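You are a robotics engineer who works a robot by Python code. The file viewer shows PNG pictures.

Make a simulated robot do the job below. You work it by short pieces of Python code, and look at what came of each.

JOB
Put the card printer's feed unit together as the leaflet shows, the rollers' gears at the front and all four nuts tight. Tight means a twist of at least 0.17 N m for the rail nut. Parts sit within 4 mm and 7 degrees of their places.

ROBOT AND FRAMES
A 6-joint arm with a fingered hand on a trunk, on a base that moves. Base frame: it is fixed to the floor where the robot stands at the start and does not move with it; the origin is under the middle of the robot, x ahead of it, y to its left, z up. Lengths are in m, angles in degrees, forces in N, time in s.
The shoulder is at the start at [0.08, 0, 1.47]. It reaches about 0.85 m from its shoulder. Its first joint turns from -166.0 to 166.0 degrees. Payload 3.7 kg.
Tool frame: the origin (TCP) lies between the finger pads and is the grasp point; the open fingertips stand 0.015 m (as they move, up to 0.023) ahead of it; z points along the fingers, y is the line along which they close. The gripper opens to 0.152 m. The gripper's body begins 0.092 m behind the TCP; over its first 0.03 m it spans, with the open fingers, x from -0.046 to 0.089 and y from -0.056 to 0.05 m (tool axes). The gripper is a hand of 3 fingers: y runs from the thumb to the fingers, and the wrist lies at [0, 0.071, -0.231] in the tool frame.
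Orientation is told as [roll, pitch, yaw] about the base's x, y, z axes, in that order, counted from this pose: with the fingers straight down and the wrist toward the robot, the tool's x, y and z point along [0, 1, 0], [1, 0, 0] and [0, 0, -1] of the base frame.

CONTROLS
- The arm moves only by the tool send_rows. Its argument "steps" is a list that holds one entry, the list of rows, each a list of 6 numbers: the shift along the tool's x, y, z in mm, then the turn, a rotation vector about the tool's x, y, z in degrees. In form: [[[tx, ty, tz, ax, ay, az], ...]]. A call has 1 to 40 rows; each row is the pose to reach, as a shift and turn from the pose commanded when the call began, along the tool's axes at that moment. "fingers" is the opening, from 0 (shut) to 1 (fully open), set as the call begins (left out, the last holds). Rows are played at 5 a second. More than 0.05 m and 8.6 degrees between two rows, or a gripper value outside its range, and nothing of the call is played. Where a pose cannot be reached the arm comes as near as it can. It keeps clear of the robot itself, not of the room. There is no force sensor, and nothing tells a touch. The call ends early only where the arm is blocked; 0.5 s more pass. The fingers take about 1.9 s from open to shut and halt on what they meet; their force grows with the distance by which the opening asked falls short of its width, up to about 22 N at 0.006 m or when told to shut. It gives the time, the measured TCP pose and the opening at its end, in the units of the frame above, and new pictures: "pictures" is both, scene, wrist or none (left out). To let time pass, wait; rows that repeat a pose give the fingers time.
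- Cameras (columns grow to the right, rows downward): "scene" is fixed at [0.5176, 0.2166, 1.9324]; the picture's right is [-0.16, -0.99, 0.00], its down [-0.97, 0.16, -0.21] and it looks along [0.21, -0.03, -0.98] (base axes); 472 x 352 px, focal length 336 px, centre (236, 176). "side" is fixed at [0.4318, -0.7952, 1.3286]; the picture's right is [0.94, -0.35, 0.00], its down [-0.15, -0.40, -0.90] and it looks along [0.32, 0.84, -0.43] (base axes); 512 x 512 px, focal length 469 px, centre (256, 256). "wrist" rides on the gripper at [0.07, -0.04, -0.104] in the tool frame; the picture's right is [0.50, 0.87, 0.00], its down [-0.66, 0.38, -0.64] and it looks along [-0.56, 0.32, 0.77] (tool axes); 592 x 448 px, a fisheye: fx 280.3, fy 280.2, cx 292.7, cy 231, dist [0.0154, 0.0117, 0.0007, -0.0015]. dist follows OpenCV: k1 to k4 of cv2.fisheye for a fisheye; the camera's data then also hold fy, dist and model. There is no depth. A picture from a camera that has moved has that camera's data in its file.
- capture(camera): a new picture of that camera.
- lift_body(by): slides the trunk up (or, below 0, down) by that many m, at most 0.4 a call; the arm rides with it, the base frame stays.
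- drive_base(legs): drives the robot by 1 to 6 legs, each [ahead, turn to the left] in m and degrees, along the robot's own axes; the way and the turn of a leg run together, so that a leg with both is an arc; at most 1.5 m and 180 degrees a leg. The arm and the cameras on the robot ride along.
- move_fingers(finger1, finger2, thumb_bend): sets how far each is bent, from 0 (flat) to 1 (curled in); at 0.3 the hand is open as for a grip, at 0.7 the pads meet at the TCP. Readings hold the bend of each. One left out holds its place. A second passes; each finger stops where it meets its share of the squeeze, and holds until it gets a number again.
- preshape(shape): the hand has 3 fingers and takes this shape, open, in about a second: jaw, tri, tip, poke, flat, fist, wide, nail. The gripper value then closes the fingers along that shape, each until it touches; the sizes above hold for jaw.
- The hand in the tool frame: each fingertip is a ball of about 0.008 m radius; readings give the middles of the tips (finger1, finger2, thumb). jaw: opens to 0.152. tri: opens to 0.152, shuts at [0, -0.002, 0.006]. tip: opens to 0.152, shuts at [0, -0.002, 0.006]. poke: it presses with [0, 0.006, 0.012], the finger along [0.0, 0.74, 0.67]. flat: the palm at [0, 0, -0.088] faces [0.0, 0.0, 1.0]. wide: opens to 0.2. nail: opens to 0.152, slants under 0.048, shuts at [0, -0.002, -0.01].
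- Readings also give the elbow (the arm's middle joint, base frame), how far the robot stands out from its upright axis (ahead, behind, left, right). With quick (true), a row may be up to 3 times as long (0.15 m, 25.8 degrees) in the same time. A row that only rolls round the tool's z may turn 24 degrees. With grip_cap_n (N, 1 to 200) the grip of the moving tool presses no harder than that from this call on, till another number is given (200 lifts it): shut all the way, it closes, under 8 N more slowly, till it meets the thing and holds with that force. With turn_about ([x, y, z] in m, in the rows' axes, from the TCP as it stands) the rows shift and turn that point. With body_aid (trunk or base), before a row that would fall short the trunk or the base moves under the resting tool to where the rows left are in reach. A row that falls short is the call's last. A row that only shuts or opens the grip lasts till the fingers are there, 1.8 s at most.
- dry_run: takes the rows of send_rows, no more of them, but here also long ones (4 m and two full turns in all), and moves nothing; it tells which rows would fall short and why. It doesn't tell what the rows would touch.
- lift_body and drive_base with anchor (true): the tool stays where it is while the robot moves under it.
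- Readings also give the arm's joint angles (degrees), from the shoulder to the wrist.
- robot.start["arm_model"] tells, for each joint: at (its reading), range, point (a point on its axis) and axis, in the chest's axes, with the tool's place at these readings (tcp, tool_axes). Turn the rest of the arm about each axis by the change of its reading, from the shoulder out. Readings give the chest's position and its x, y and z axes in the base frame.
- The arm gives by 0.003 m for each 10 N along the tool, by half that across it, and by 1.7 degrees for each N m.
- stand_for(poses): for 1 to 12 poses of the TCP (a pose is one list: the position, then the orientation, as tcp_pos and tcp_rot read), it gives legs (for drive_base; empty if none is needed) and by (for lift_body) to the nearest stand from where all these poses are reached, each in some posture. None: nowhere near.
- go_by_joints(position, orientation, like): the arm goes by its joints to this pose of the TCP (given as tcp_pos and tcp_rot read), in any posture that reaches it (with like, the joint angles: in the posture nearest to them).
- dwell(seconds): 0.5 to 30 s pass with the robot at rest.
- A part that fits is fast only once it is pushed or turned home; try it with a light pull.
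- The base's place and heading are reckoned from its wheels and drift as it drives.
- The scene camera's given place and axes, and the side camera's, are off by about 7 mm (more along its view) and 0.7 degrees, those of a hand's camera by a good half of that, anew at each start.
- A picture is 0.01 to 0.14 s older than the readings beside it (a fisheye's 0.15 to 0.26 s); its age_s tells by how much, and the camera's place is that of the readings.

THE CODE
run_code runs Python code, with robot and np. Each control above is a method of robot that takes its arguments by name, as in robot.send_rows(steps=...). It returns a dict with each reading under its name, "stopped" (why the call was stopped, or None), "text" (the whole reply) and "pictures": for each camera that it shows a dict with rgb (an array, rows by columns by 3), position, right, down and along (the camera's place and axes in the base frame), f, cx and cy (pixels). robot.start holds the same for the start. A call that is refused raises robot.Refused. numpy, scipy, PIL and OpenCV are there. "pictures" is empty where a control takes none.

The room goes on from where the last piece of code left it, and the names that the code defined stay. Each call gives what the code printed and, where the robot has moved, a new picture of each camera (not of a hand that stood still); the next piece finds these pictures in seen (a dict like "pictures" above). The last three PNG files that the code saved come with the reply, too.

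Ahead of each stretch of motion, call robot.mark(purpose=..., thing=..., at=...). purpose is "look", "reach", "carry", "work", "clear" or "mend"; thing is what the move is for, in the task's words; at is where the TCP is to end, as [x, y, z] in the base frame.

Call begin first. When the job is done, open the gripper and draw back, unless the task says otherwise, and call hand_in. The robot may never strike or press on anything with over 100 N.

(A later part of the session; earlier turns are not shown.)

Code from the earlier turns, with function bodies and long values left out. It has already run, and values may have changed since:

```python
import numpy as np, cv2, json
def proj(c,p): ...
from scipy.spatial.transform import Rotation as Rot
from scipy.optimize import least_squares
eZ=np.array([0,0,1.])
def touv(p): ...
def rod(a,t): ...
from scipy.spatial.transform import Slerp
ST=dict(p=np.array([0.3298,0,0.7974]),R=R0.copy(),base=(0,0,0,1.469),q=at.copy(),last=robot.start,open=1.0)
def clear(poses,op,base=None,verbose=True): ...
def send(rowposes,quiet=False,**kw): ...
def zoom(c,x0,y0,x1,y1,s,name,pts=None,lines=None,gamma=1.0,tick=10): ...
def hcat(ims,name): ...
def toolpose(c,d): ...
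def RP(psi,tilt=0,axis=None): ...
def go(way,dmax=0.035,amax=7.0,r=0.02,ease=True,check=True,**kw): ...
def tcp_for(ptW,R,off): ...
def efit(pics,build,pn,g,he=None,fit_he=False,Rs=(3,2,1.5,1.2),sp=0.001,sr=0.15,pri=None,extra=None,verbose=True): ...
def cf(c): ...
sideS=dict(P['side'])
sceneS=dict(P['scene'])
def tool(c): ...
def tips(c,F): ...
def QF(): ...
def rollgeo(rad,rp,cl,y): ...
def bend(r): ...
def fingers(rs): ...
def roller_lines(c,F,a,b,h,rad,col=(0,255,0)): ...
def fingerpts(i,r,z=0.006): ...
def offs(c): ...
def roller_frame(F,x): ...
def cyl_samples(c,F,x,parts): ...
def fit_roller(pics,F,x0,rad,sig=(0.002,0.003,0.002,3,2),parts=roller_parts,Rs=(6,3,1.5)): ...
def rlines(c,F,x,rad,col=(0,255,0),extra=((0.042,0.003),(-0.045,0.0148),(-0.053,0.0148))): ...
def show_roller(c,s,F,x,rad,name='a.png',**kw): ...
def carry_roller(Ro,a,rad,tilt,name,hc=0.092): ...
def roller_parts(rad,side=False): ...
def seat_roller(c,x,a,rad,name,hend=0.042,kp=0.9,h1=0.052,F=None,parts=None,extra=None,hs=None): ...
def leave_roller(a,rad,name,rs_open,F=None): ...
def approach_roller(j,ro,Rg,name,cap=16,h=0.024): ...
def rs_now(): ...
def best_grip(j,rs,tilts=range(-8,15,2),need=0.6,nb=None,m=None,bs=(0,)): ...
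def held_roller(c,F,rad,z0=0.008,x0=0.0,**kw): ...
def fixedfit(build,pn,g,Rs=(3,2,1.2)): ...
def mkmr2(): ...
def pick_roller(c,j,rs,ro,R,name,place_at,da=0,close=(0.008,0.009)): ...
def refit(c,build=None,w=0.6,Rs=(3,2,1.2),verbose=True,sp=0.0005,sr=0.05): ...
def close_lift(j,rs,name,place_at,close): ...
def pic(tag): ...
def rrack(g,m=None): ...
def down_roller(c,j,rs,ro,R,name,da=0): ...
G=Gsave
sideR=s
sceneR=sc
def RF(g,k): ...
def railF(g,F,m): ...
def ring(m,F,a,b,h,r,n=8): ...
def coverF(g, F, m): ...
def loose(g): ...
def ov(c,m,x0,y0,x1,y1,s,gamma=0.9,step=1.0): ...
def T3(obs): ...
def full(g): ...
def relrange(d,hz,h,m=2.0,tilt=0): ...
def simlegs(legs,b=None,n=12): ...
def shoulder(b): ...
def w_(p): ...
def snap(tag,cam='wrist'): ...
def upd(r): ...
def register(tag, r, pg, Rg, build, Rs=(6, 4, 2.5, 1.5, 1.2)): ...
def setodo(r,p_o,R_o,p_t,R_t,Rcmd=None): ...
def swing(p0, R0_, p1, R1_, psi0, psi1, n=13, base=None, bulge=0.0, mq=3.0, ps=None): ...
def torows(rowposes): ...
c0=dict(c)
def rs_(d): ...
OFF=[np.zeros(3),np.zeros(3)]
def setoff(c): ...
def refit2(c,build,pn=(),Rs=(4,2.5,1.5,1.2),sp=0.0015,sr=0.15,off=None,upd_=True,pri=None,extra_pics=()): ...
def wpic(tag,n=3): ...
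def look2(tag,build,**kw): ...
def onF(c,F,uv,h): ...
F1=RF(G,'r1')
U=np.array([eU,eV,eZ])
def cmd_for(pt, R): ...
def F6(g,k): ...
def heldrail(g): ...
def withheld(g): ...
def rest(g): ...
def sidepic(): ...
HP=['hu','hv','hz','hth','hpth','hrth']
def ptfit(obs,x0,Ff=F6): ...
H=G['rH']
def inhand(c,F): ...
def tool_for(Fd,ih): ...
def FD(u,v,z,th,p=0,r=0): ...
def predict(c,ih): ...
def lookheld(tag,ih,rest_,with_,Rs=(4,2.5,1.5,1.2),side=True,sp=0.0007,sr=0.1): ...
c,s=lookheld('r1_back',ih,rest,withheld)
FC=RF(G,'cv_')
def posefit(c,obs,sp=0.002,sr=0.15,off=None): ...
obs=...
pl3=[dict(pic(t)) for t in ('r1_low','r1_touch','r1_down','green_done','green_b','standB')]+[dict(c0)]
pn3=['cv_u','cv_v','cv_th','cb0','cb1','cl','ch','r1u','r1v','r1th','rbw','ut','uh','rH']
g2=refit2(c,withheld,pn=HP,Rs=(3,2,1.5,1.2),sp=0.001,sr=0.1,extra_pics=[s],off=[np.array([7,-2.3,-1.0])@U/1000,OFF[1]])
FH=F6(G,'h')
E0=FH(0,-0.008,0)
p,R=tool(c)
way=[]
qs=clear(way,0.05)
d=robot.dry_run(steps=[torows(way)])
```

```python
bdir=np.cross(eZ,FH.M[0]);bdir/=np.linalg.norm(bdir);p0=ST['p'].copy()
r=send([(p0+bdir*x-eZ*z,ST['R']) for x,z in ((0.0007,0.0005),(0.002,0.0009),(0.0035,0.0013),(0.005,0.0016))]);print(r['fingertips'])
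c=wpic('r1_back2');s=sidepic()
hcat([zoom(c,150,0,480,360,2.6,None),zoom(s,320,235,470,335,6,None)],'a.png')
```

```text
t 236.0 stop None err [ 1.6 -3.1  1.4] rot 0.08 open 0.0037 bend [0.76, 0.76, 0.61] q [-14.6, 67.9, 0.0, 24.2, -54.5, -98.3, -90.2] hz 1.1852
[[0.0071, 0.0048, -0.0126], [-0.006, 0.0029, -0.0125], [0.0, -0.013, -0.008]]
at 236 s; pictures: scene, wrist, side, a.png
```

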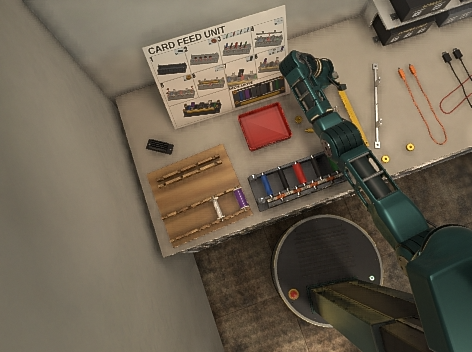

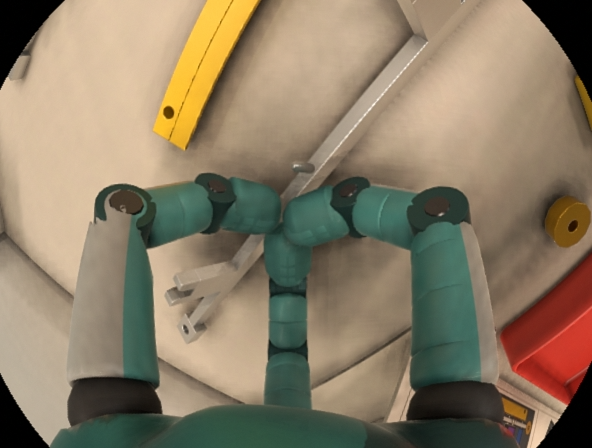

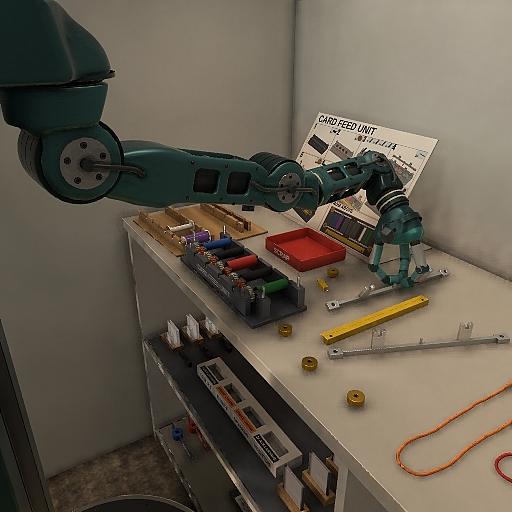

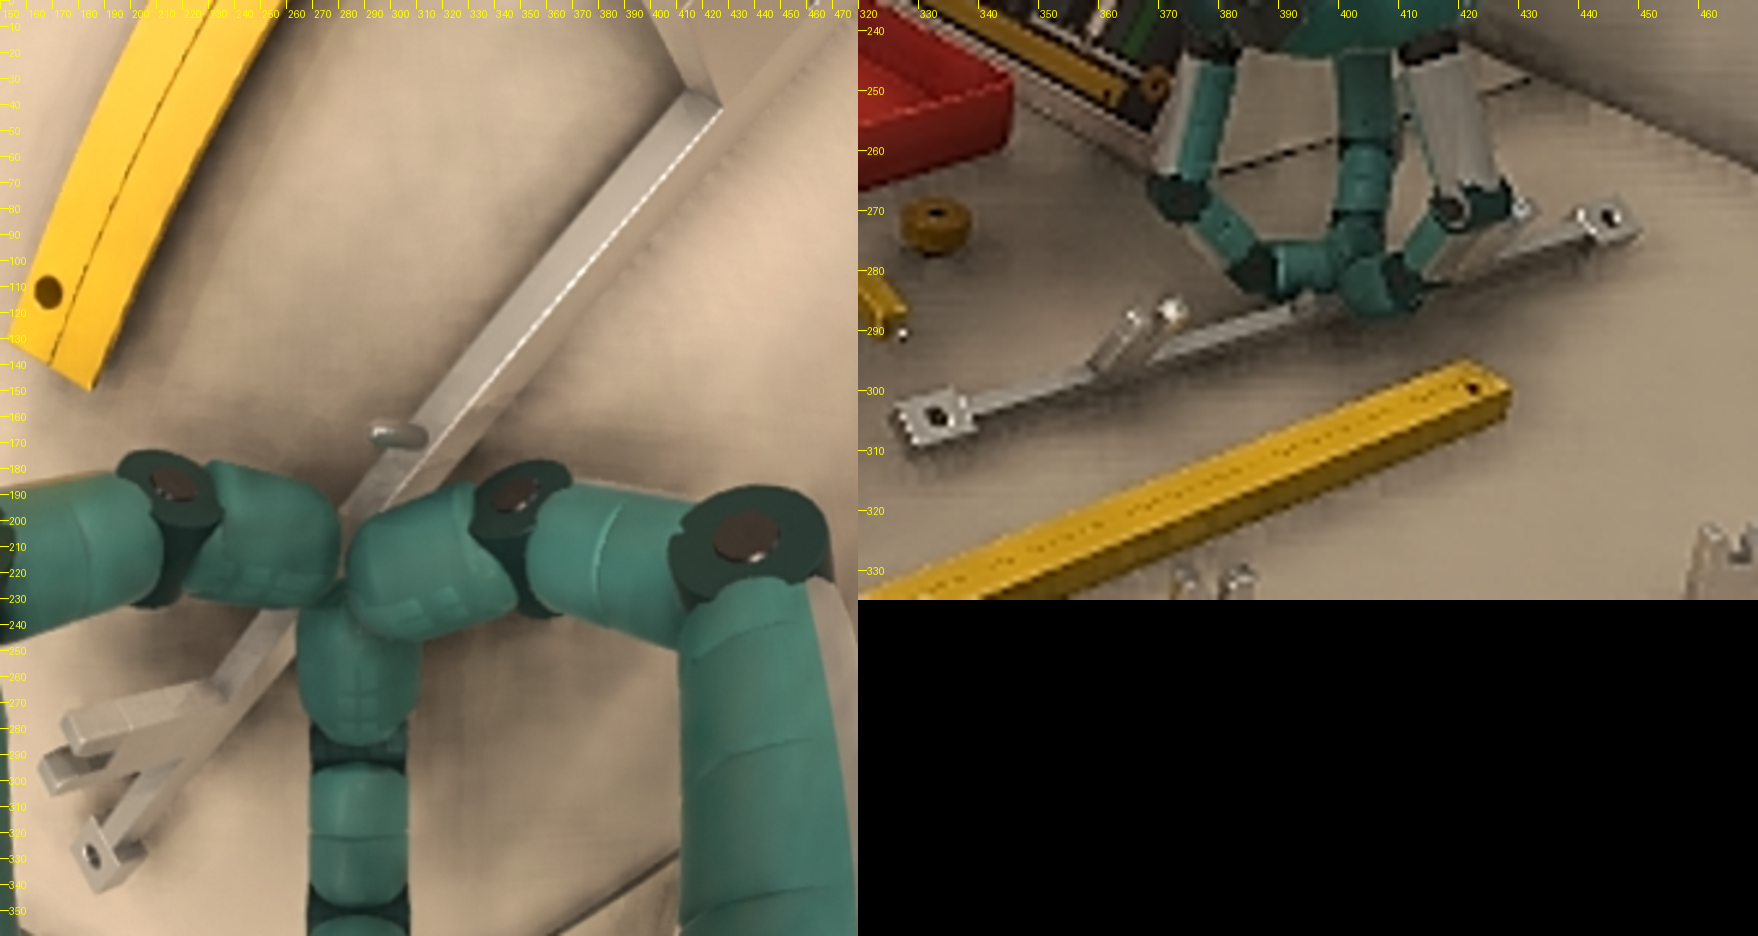

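```python
FC=RF(G,'cv_')
posefit(c,[(FC(0.112,0,G['ch']),(168.7,112.3)),(FC(G['cl'],G['cb0'],G['ch']),(153.3,129.5)),(FC(G['cl'],G['cb1'],G['ch']),(184.8,150))],sp=0.0007)
H=G['rH'];w=G['rbw']
obs=[(s,(-0.145,0,H),(333.1,304.3)),(s,(0.145,0,H),(445.4,271.1)),(c,(0.145,0,H),(185.5,328.8)),(c,(-0.065,-w,H),(414.5,34.5)),(c,(-0.065,w,H),(427.5,42)),(c,(0.065,0,0.043),(180.5,281.5)),(c,(0,0,H),(311,168.7))]
G.update(ptfit(obs,np.array([G[k] for k in HP])))
g2=refit2(c,withheld,pn=HP,Rs=(2,1.5,1.2),sp=0.0005,sr=0.1,extra_pics=[s]);G.update({k:g2[k] for k in HP});FH=F6(G,'h')
for P_ in ((-0.145,-0.008,0),(0.145,-0.008,0)): print(P_,(touv(FH(*P_))[2]-G['bz'])*1000)
print(tips(c,FH),tips(c,F1))
hcat([ov(c,withheld(G),150,0,480,360,2.6),ov(s,withheld(G),320,235,470,335,6)],'a.png')
```

```text
posefit [ 8.7 -2.3  0.9] [-0.16  0.22 -0.44] [-0.9 -1.6 -0.6  1.3  0.9  0. ]
[ 0.187   0.2403 -0.0016 85.4916  0.0558 30.3153] [ 0.6  0.6  0.4  0.9  0.5  0.2 -0.6 -0.8  0.7  1.  -0.6  0.2  0.3 -0.3 -0.2  0.  -0.1 -0.1 -0.  -0.1]
r1_back2 n 350 mad 0.12 d [-3.5 -6.2  1.2] [ 0.02  0.24 -0.42]
side n 777 mad 0.19 d [ -8.2 -13.1   2.1] [-0.47  0.2  -0.78]
r1_back2 true-cmd uvh [ 8.2 -2.9  1.5] [-0.13  0.21 -0.48]
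{'hu': 186.07, 'hv': 239.63, 'hz': -0.48, 'hth': 85.49, 'hpth': 0.07, 'hrth': 32.76}
(-0.145, -0.008, 0) -0.0029788818560793143
(0.145, -0.008, 0) 0.37459473886447114
[[17.4 14.8 10. ]
 [30.5 13.8 10.2]
 [25.7 -0.4 19.3]] [[ 4.2 27.  21. ]
 [17.3 25.1 20.6]
 [11.3  8.6 20.6]]
at 236 s; pictures: a.png
```

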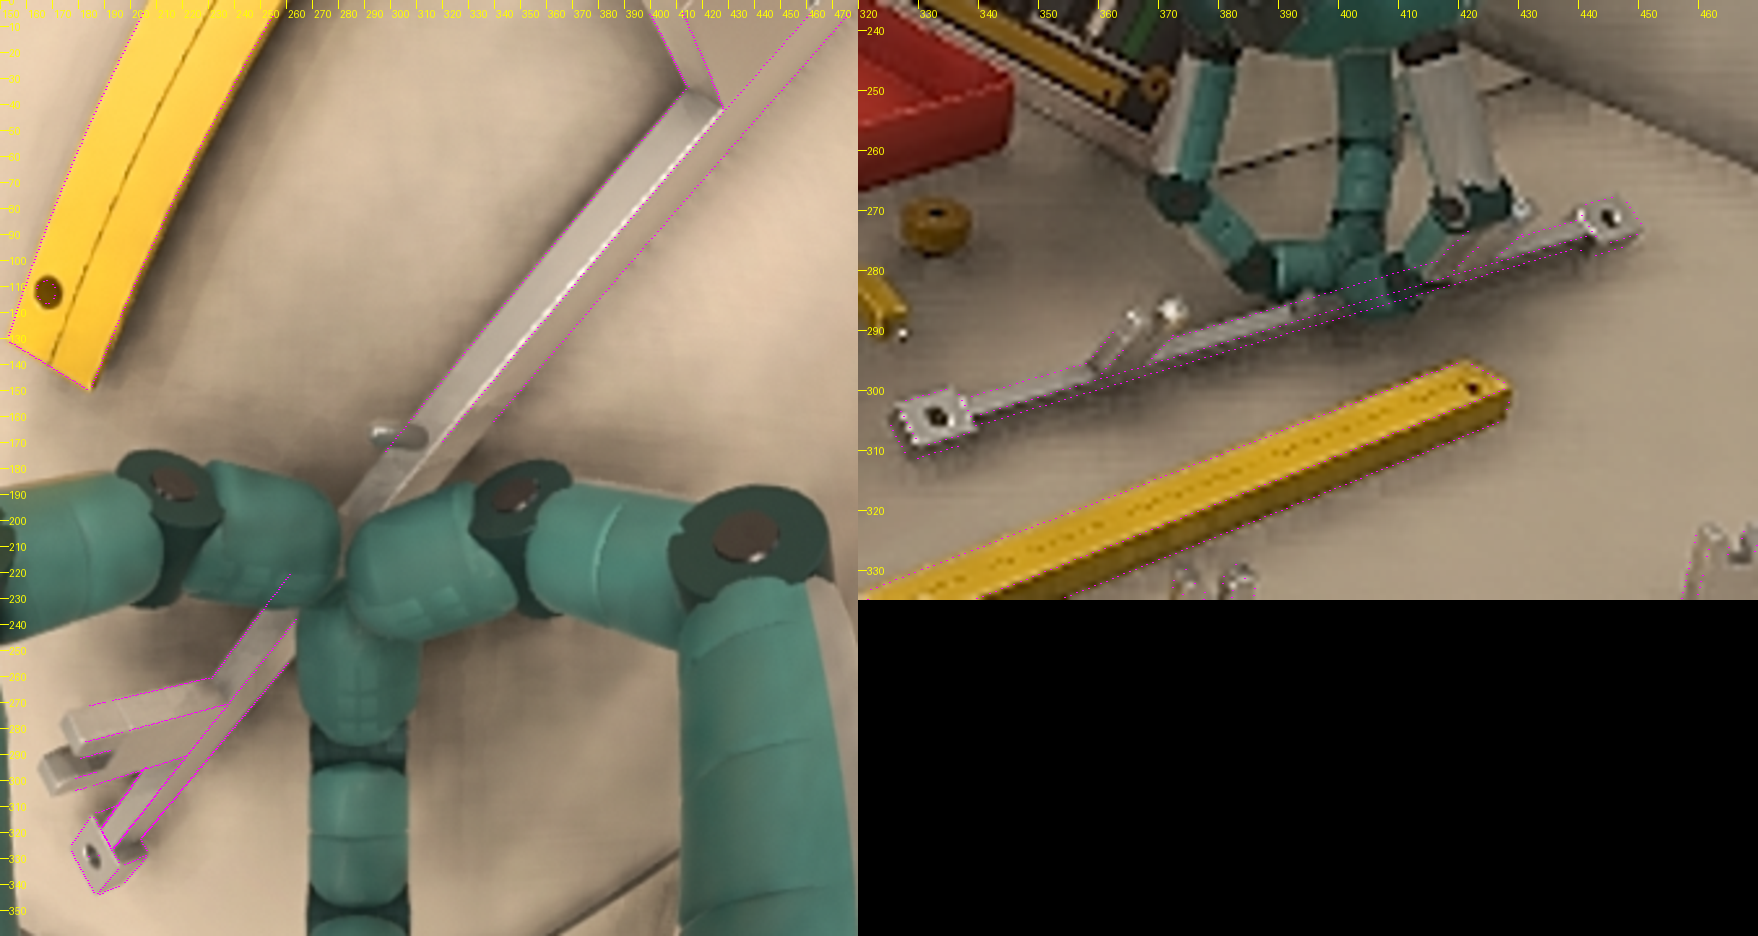

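```python
OFF[0]=np.array([7.8,-2.5,-0.2])@U/1000
E0=FH(0,-0.008,0);p,R=tool(c);way=[]
for t,s_ in ((0.0,0.25),(0.15,0.6),(0.5,0.9),(1,1)):
    Q=rod(FH.M[0],np.radians(-9*t));way.append(cmd_for(E0+Q@(p-E0)-0.0004*eZ-0.014*s_*FH.M[0],Q@R))
qs=clear(way,0.05);print(qs.round(0))
d=robot.dry_run(steps=[torows(way)]);print(d['text'][:200])
if 'every row' in d['text']:
    ih=inhand(c,FH);r=go(way,dmax=0.004,amax=2.5,r=0.002,check=False);print(r['fingertips'])
    c,s=lookheld('r1_back3',ih,rest,withheld,sp=0.001);FH=F6(G,'h')
    for P_ in ((-0.145,-0.008,0),(0.145,-0.008,0)): print(P_,(touv(FH(*P_))[2]-G['bz'])*1000)
    print(tips(c,FH),tips(c,F1))
    hcat([ov(c,withheld(G),130,0,480,360,2.5),ov(s,withheld(G),310,235,460,335,6)],'a.png')
```

```text
clear {'bench': -0.009, 'leaf': 0.029}
qmin [ -18.   62.    0.   29.  -64. -103.  -95.] qmax [ -15.   64.    0.   35.  -55. -101.  -91.] nan 0 maxstep 6.1
[[ -15.   64.    0.   32.  -55. -101.  -94.]
 [ -15.   63.    0.   35.  -57. -102.  -95.]
 [ -17.   62.    0.   35.  -60. -103.  -94.]
 [ -18.   63.    0.   29.  -64. -102.  -91.]]
every row is in reach
fingertips at the last pose, as now bent (base frame): [[0.989, -0.127, 0.866], [1.002, -0.127, 0.865], [0.999, -0.144, 0.868]]
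t 237.9 stop None err [ 0.9 -1.8 -0.7] rot 0.33 open 0.0031 bend [0.76, 0.76, 0.61] q [-17.9, 63.8, 0.0, 28.5, -63.3, -101.9, -90.7] hz 1.1852
[[0.0071, 0.0048, -0.0126], [-0.006, 0.0029, -0.0125], [-0.0002, -0.0122, -0.0081]]
r1_back3 n 186 mad 0.23 d [-2.6 -6.8 -0.3] [-0.04 -0.03 -0.41]
r1_back3 true-cmd uvh [ 8.3 -2.7 -0.8] [-0.16  0.2  -0.36]
pred [184.94 225.49  -2.6   85.61   0.04  23.75]
r1_back3 n 476 mad 0.18 d [-3.4 -6.1  0.9] [ 0.18  0.04 -0.29]
side n 782 mad 0.20 d [ -8.2 -13.1   2.1] [-0.47  0.2  -0.78]
r1_back3 true-cmd uvh [ 7.5 -3.5  0.5] [-0.2   0.44 -0.24]
{'hu': 184.15, 'hv': 224.82, 'hz': -0.83, 'hth': 86.55, 'hpth': -0.13, 'hrth': 27.38}
(-0.145, -0.008, 0) 0.823197365136359
(0.145, -0.008, 0) 0.16023951257792668
[[17.4 14.9  8.8]
 [30.6 13.8  9.2]
 [25.6  0.7 18.5]] [[-10.5  31.2  18.8]
 [  2.6  29.4  18.6]
 [ -3.1  13.8  20.9]]
at 238 s; pictures: scene, wrist, side, a.png
```

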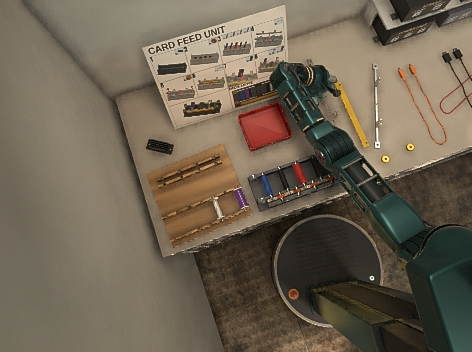

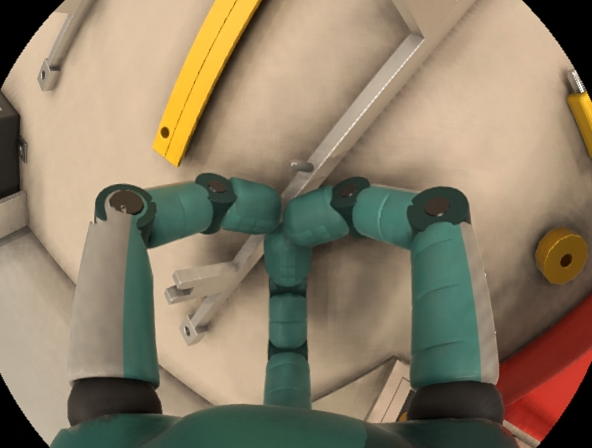

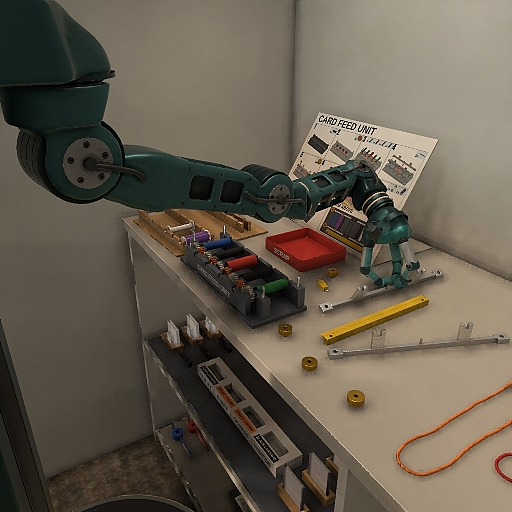

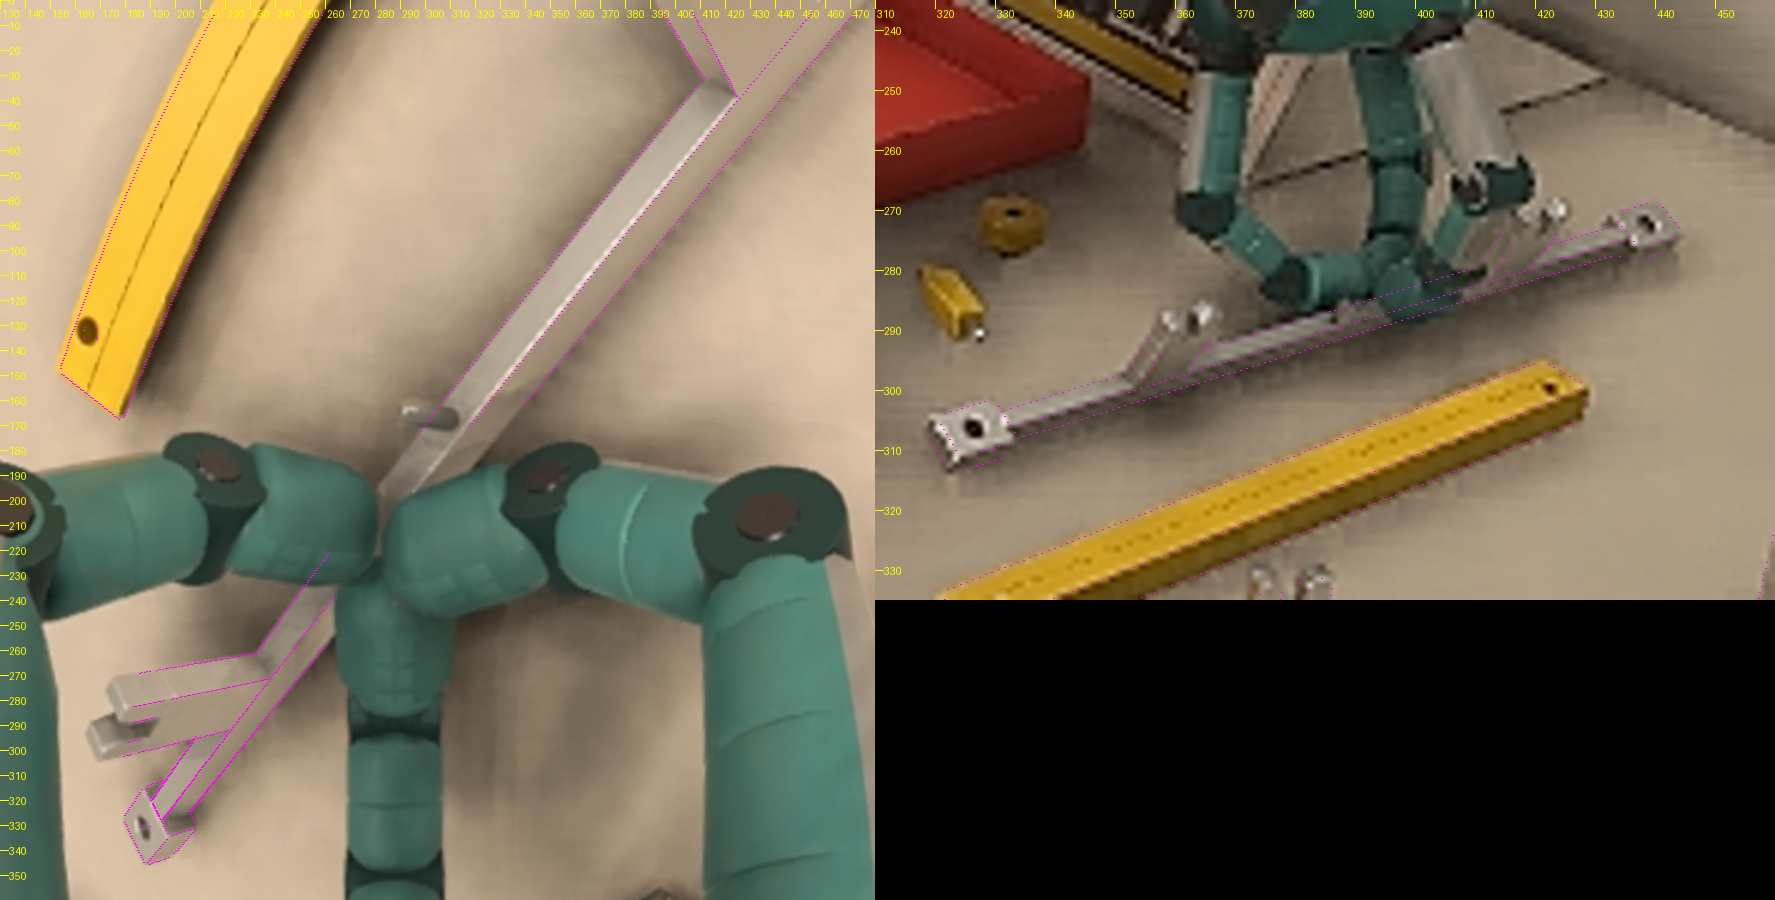

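```python
p0=ST['p'].copy()
r=send([(p0+0.0005*eZ,ST['R']),(p0+0.001*eZ,ST['R']),(p0+0.002*eZ,ST['R']),(p0+0.003*eZ,ST['R'])],fingers=0.15);print(r['fingertips'])
c=wpic('r1_flat');s=sidepic()
G.update(r1u=0.1835,r1v=0.2248,r1th=86.5)
g2=refit2(c,full,pn=['r1u','r1v','r1th'],Rs=(5,3,2,1.2),sp=0.001,sr=0.1,extra_pics=[s]);G.update({k:g2[k] for k in ['r1u','r1v','r1th']});F1=RF(G,'r1');print(tips(c,F1))
hcat([ov(c,full(G),130,0,480,360,2.5),ov(s,full(G),310,235,460,335,6)],'a.png')
```

```text
t 239.6 stop None err [ 1.6 -2.  -1.7] rot 0.43 open 0.0223 bend [0.7, 0.7, 0.56] q [-17.8, 63.8, 0.0, 28.8, -63.3, -102.0, -91.0] hz 1.1851
[[0.0172, 0.0097, -0.01], [-0.0181, 0.0092, -0.0095], [0.0005, -0.0195, -0.0091]]
r1_flat n 283 mad 0.32 d [-5.8 -4.5  3.2] [ 0.09 -0.   -0.45]
side n 787 mad 0.25 d [ -8.2 -13.1   2.1] [-0.47  0.2  -0.78]
r1_flat true-cmd uvh [ 5.8 -5.3  0.8] [-0.15  0.45 -0.37]
{'r1u': 183.14, 'r1v': 222.14, 'r1th': 87.31}
[[  7.9  12.8  18.6]
 [ 43.1  13.3  16. ]
 [ 26.1 -13.8  28.1]]
at 240 s; pictures: scene, wrist, side, a.png
```

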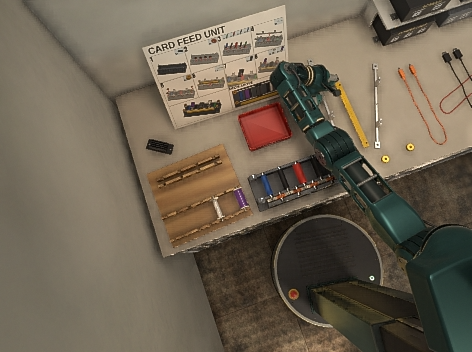

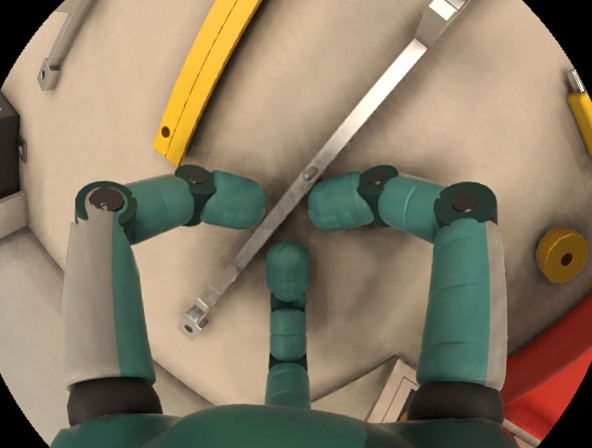

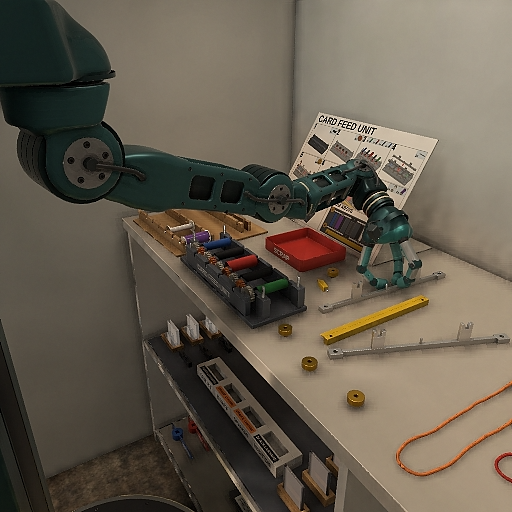

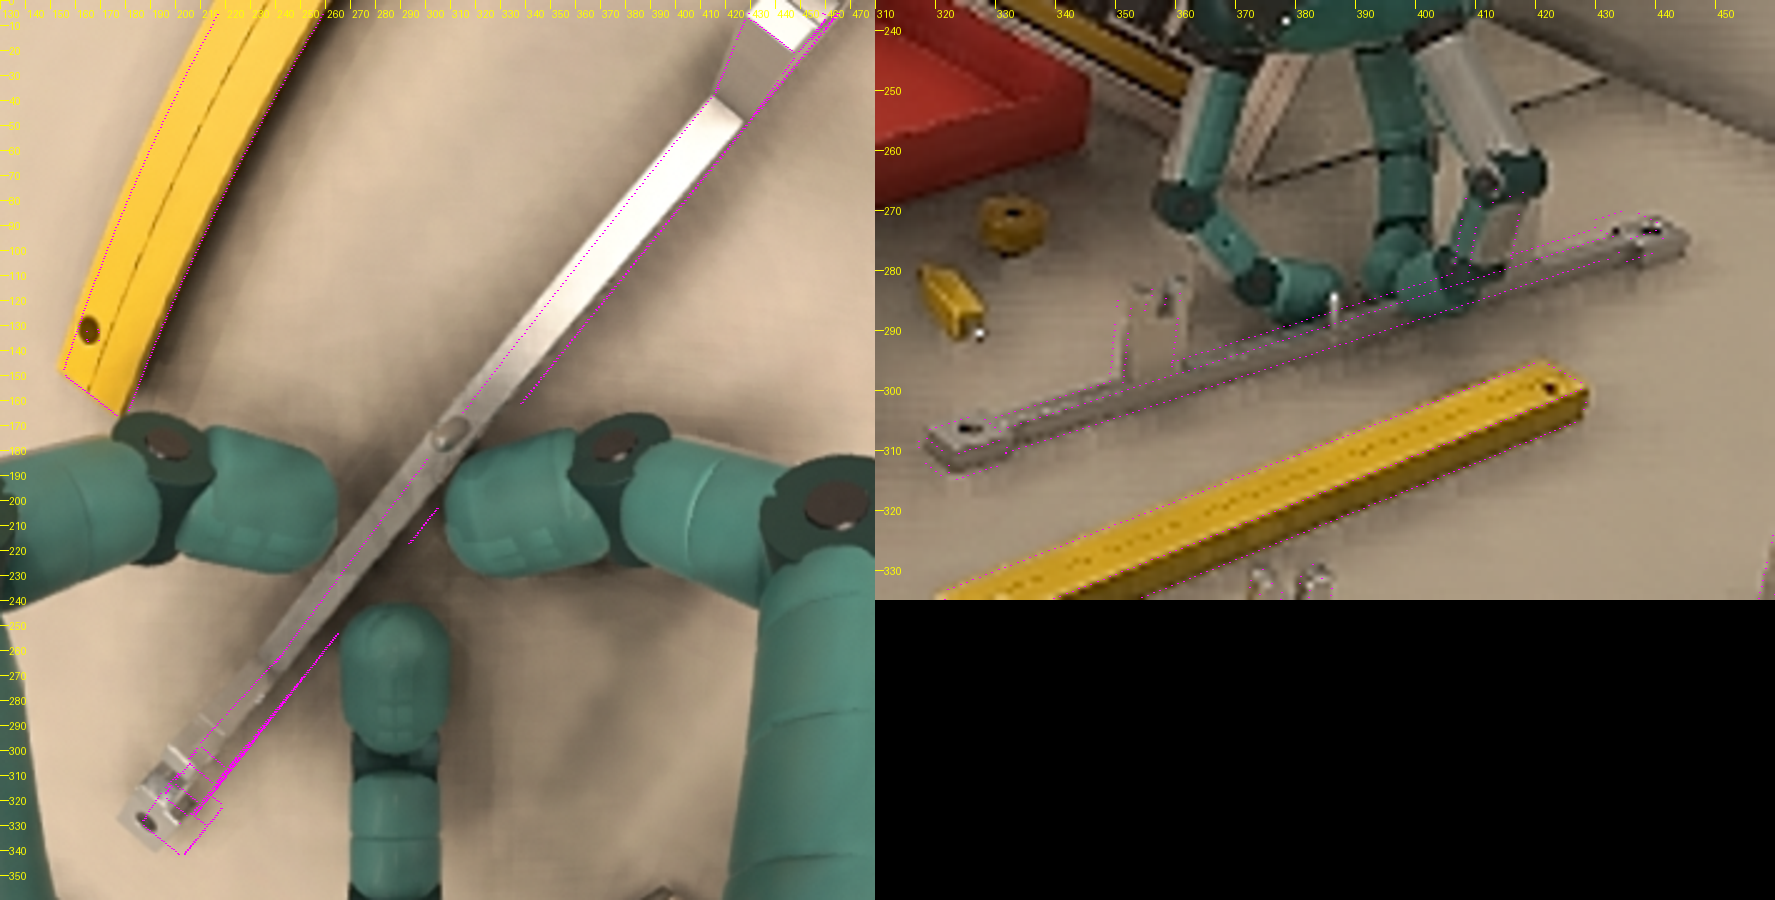

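```python
OFF[0]=np.array([7.5,-3.3,-0.8])@U/1000
posefit(c,[(FC(0.112,0,G['ch']),(165.7,131.7)),(FC(G['cl'],G['cb0'],G['ch']),(153,148)),(FC(G['cl'],G['cb1'],G['ch']),(179.3,166.5)),(RF(G,'r2')(0.145,0,H),(44.5,74.5))][:3],sp=0.0007)
obs=[(s,(-0.145,0,H),(325.8,306.3)),(s,(0.145,0,H),(439.5,273.2)),(c,(0.145,0,H),(188.5,328.3)),(c,(-0.065,-w,H),(415,38)),(c,(-0.065,w,H),(427,48.5)),(c,(0,0,H),(311,172.5))]
g=ptfit(obs,np.array([0.185,0.225,G['bz'],85,0,0]));G.update(r1u=g['hu'],r1v=g['hv'],r1th=g['hth'])
g2=refit2(c,full,pn=['r1u','r1v','r1th'],Rs=(2.5,2,1.2),sp=0.001,sr=0.1,extra_pics=[s]);G.update({k:g2[k] for k in ['r1u','r1v','r1th']});F1=RF(G,'r1');print(tips(c,F1))
hcat([ov(c,full(G),130,0,480,360,2.5),ov(s,full(G),310,235,460,335,6)],'a.png')
```

```text
posefit [ 6.5 -3.1 -1.6] [-0.15  0.53 -0.39] [ 0.6  0.5  1.2 -1.1 -1.2  0.9]
[ 0.1832  0.2265 -0.0022 85.4865 -0.4222 18.5894] [ 0.4 -1.4 -0.1 -0.2 -0.4  0.1 -1.4  0.5  0.8 -0.1  0.8 -0.6 -0.1  0.1  0.1  0.  -0.   0.5]
r1_flat n 264 mad 0.19 d [-3.7 -4.6  0. ] [ 0.03 -0.01 -0.46]
side n 796 mad 0.24 d [ -8.2 -13.1   2.1] [-0.47  0.2  -0.78]
r1_flat true-cmd uvh [ 6.3 -3.2 -2.3] [-0.15  0.39 -0.37]
{'r1u': 184.03, 'r1v': 226.83, 'r1th': 86.28}
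[[  5.   13.3  15.4]
 [ 40.2  14.3  12.8]
 [ 23.7 -13.   25. ]]
at 240 s; pictures: a.png
```

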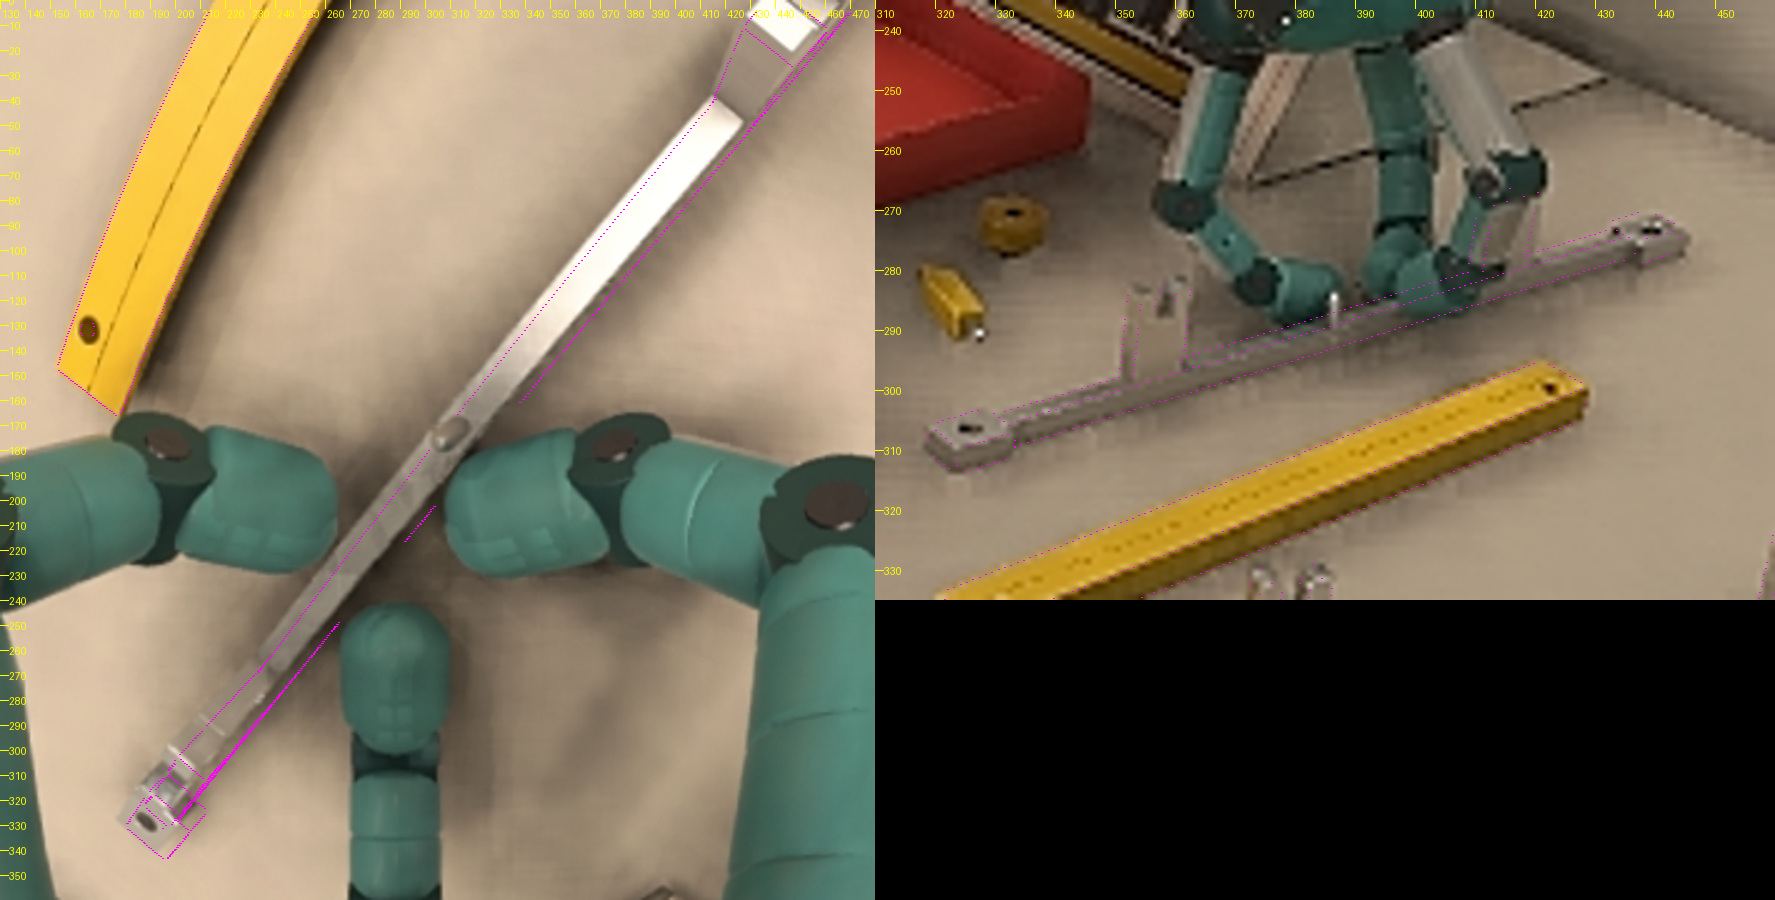

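```python
obs=[(s,(-0.145,0,H),(325.8,306.3)),(s,(0.145,0,H),(439.5,273.2)),(c,(0.145,0,H),(188.5,328.3)),(c,(-0.065,-w,H),(415,38)),(c,(-0.065,w,H),(427,48.5)),(c,(0,0,H),(311,172.5)),(c,(-0.065,-w,0.043),(429,7.5)),(c,(-0.065,w,0.043),(447,20)),(c,(0.065,-w,0.043),(197,298.5))]
G.update(ptfit(obs,np.array([0.185,0.225,G['bz'],85,0,0])))
g2=refit2(c,withheld,pn=HP,Rs=(2,1.5,1.2),sp=0.0005,sr=0.1,extra_pics=[s]);G.update({k:g2[k] for k in HP});FH=F6(G,'h')
for P_ in ((-0.145,-0.008,0),(0.145,-0.008,0)): print(P_,(touv(FH(*P_))[2]-G['bz'])*1000)
print(tips(c,FH))
hcat([ov(c,withheld(G),130,0,480,360,2.5),ov(s,withheld(G),310,235,460,335,6)],'a.png')
```

```text
[ 0.186   0.2258 -0.0041 85.5118 -0.0809 -0.6169] [ 0.  -0.3 -0.5 -0.  -0.3  0.1 -1.2 -0.6  1.   0.6  1.8 -1.6 -1.8 -1.8  1.   2.5 -0.7  0.7  0.1  0.   0.   0.1 -0.  -0. ]
r1_flat n 589 mad 0.28 d [-3.3 -4.9 -0.5] [-0.09 -0.01 -0.51]
side n 804 mad 0.21 d [ -8.2 -13.1   2.1] [-0.47  0.2  -0.78]
r1_flat true-cmd uvh [ 6.6 -2.9 -2.9] [-0.17  0.28 -0.42]
{'hu': 186.12, 'hv': 225.94, 'hz': -5.05, 'hth': 85.58, 'hpth': 0.11, 'hrth': -0.41}
(-0.145, -0.008, 0) -0.2698685530254695
(0.145, -0.008, 0) 0.2891231005950302
[[  6.   15.1  15. ]
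 [ 41.2  16.6  12.3]
 [ 25.  -11.   24.4]]
at 240 s; pictures: a.png
```

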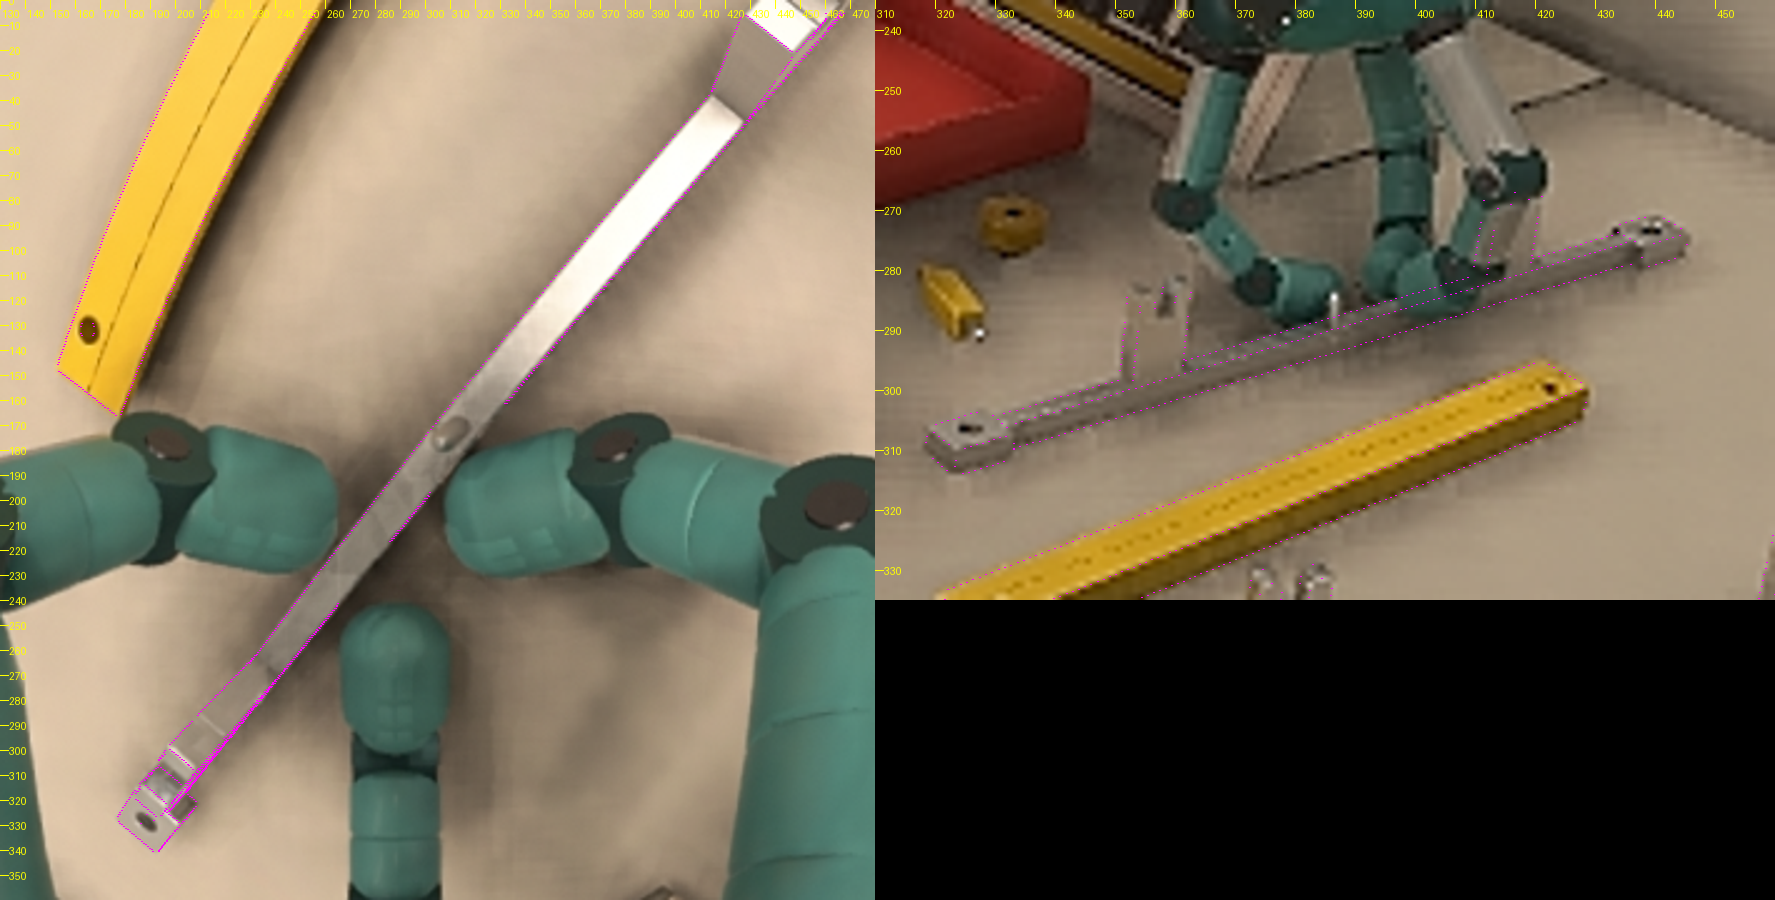

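```python
G.update(r1u=G['hu'],r1v=G['hv'],r1th=G['hth']);F1=RF(G,'r1')
print('touch height',tips(pl3[1],F1)[:,2],'down',tips(pl3[2],F1)[:,2])
OFF[0]=np.array([6.8,-2.9,-1.8])@U/1000
R1=RP(G['r1th']);oN=np.array([0,-0.0036,-0.010]);AG1=0.0
def nailpose(F,a,hball,R,oy=-0.0036): return cmd_for(tcp_for(F(a,0,hball),R,np.array([0,oy,-0.010])),R)
Rm=Slerp([0,1],Rot.from_matrix([tool(c)[1],R1]))(0.55).as_matrix()
way=[nailpose(F1,0.012,0.021,Rm),nailpose(F1,0.001,0.018,R1),nailpose(F1,0,0.0125,R1)]
robot.mark(purpose='mend',thing='back rail',at=way[-1][0].tolist())
r=go(way,dmax=0.008,amax=5,r=0.004,fingers=0.2,grip_cap_n=10)
c=look2('r1b_down',full,Rs=(5,3,2,1.2));print(tips(c,F1));ov(c,full(G),130,0,500,360,3.2).save('a.png')
```

```text
touch height [9.6 9.2 9.1] down [12.1 11.7 11.6]
t 241.4 stop None err [-0.3 -1.3 -1.3] rot 0.3 open 0.0283 bend [0.68, 0.67, 0.54] q [-9.8, 52.6, 0.0, 62.1, -43.8, -112.2, -102.6] hz 1.1851
r1b_down n 463 mad 0.22 d [-3.1 -6.1  1.9] [ 0.13  0.04 -0.48]
r1b_down true-cmd uvh [ 6.4 -3.5 -0.7] [-0.33  0.25 -0.27]
[[-20.8  16.5  13.3]
 [ 20.1  16.7  13.2]
 [ -1.  -19.1  12.3]]
at 241 s; pictures: scene, wrist, side, a.png
```

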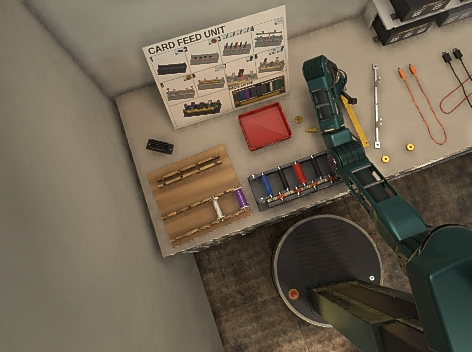

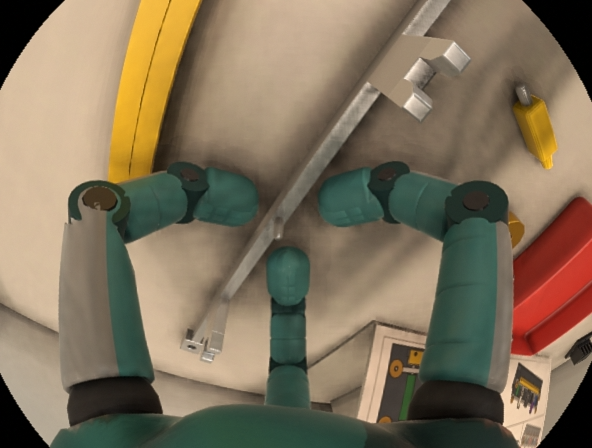

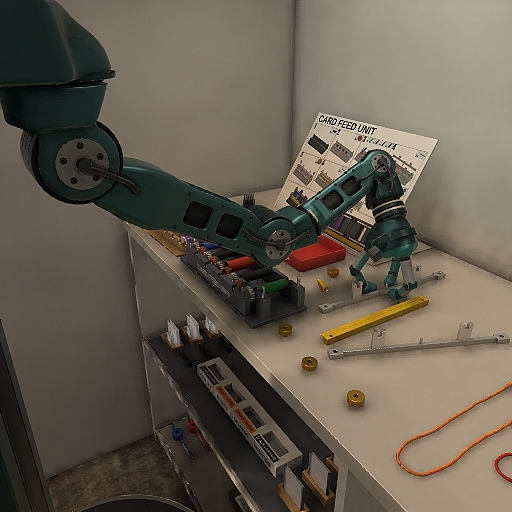

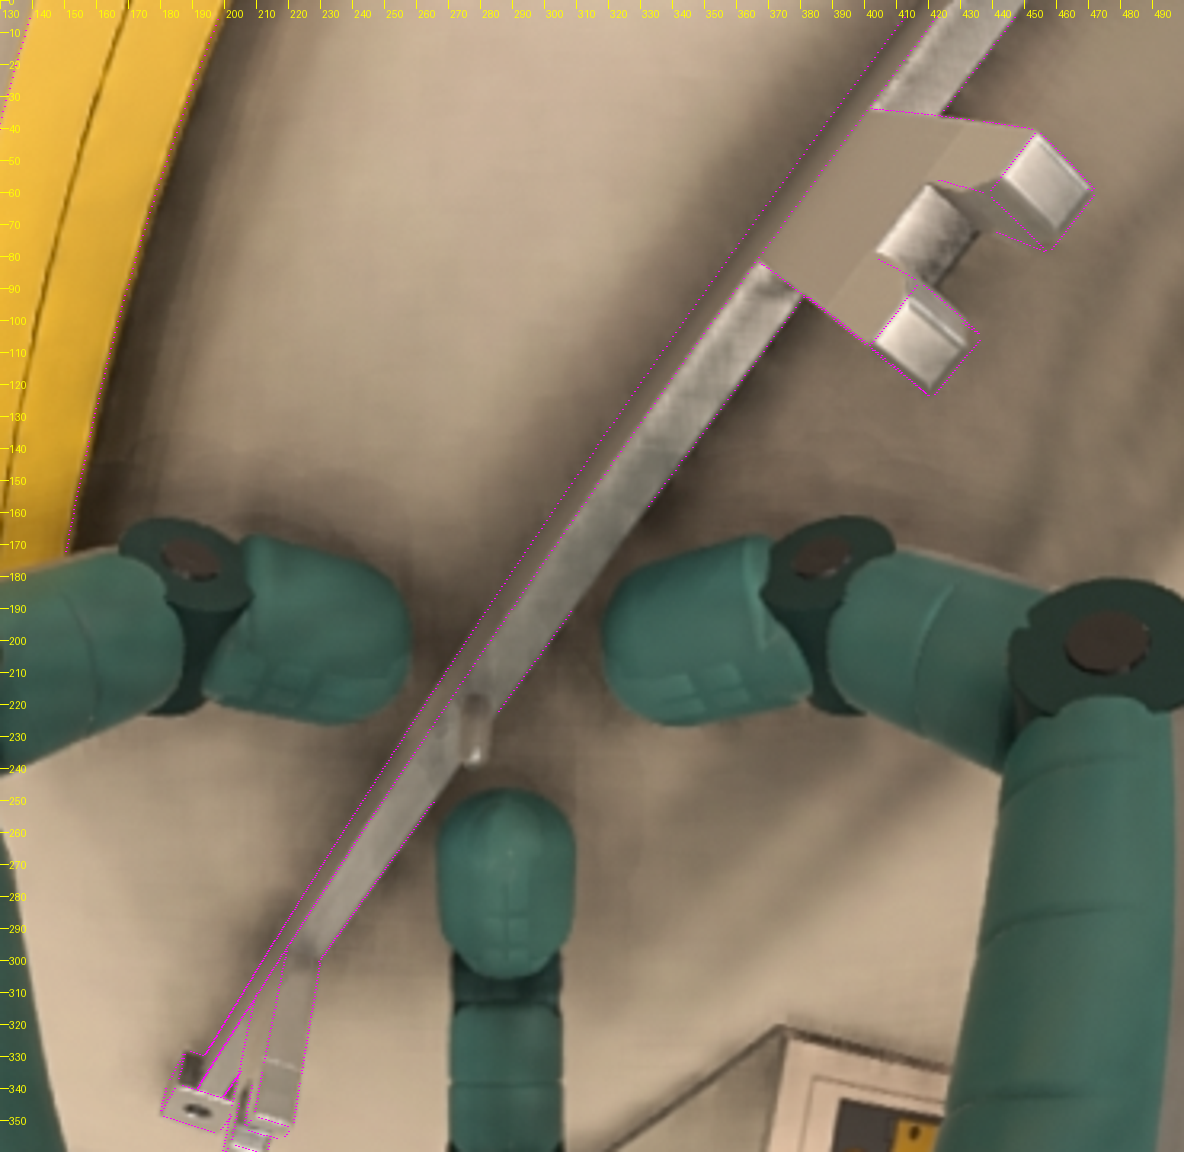

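```python
print(touv(np.array(w_(ST['last']['elbow']))));clear([(ST['p'],ST['R']),(ST['p']-0.004*eZ,ST['R'])],0.2)
s=sidepic();zoom(s,200,180,340,330,7,'a.png',gamma=0.7)
```

```text
[ 0.1143 -0.0147  0.1505]
clear {'bench': -0.009, 'chassis': 0.02, 'rail2': 0.049}
qmin [ -10.   52.    0.   63.  -44. -113. -103.] qmax [ -10.   52.    0.   63.  -44. -112. -102.] nan 0 maxstep 0.5
at 241 s; pictures: a.png
```

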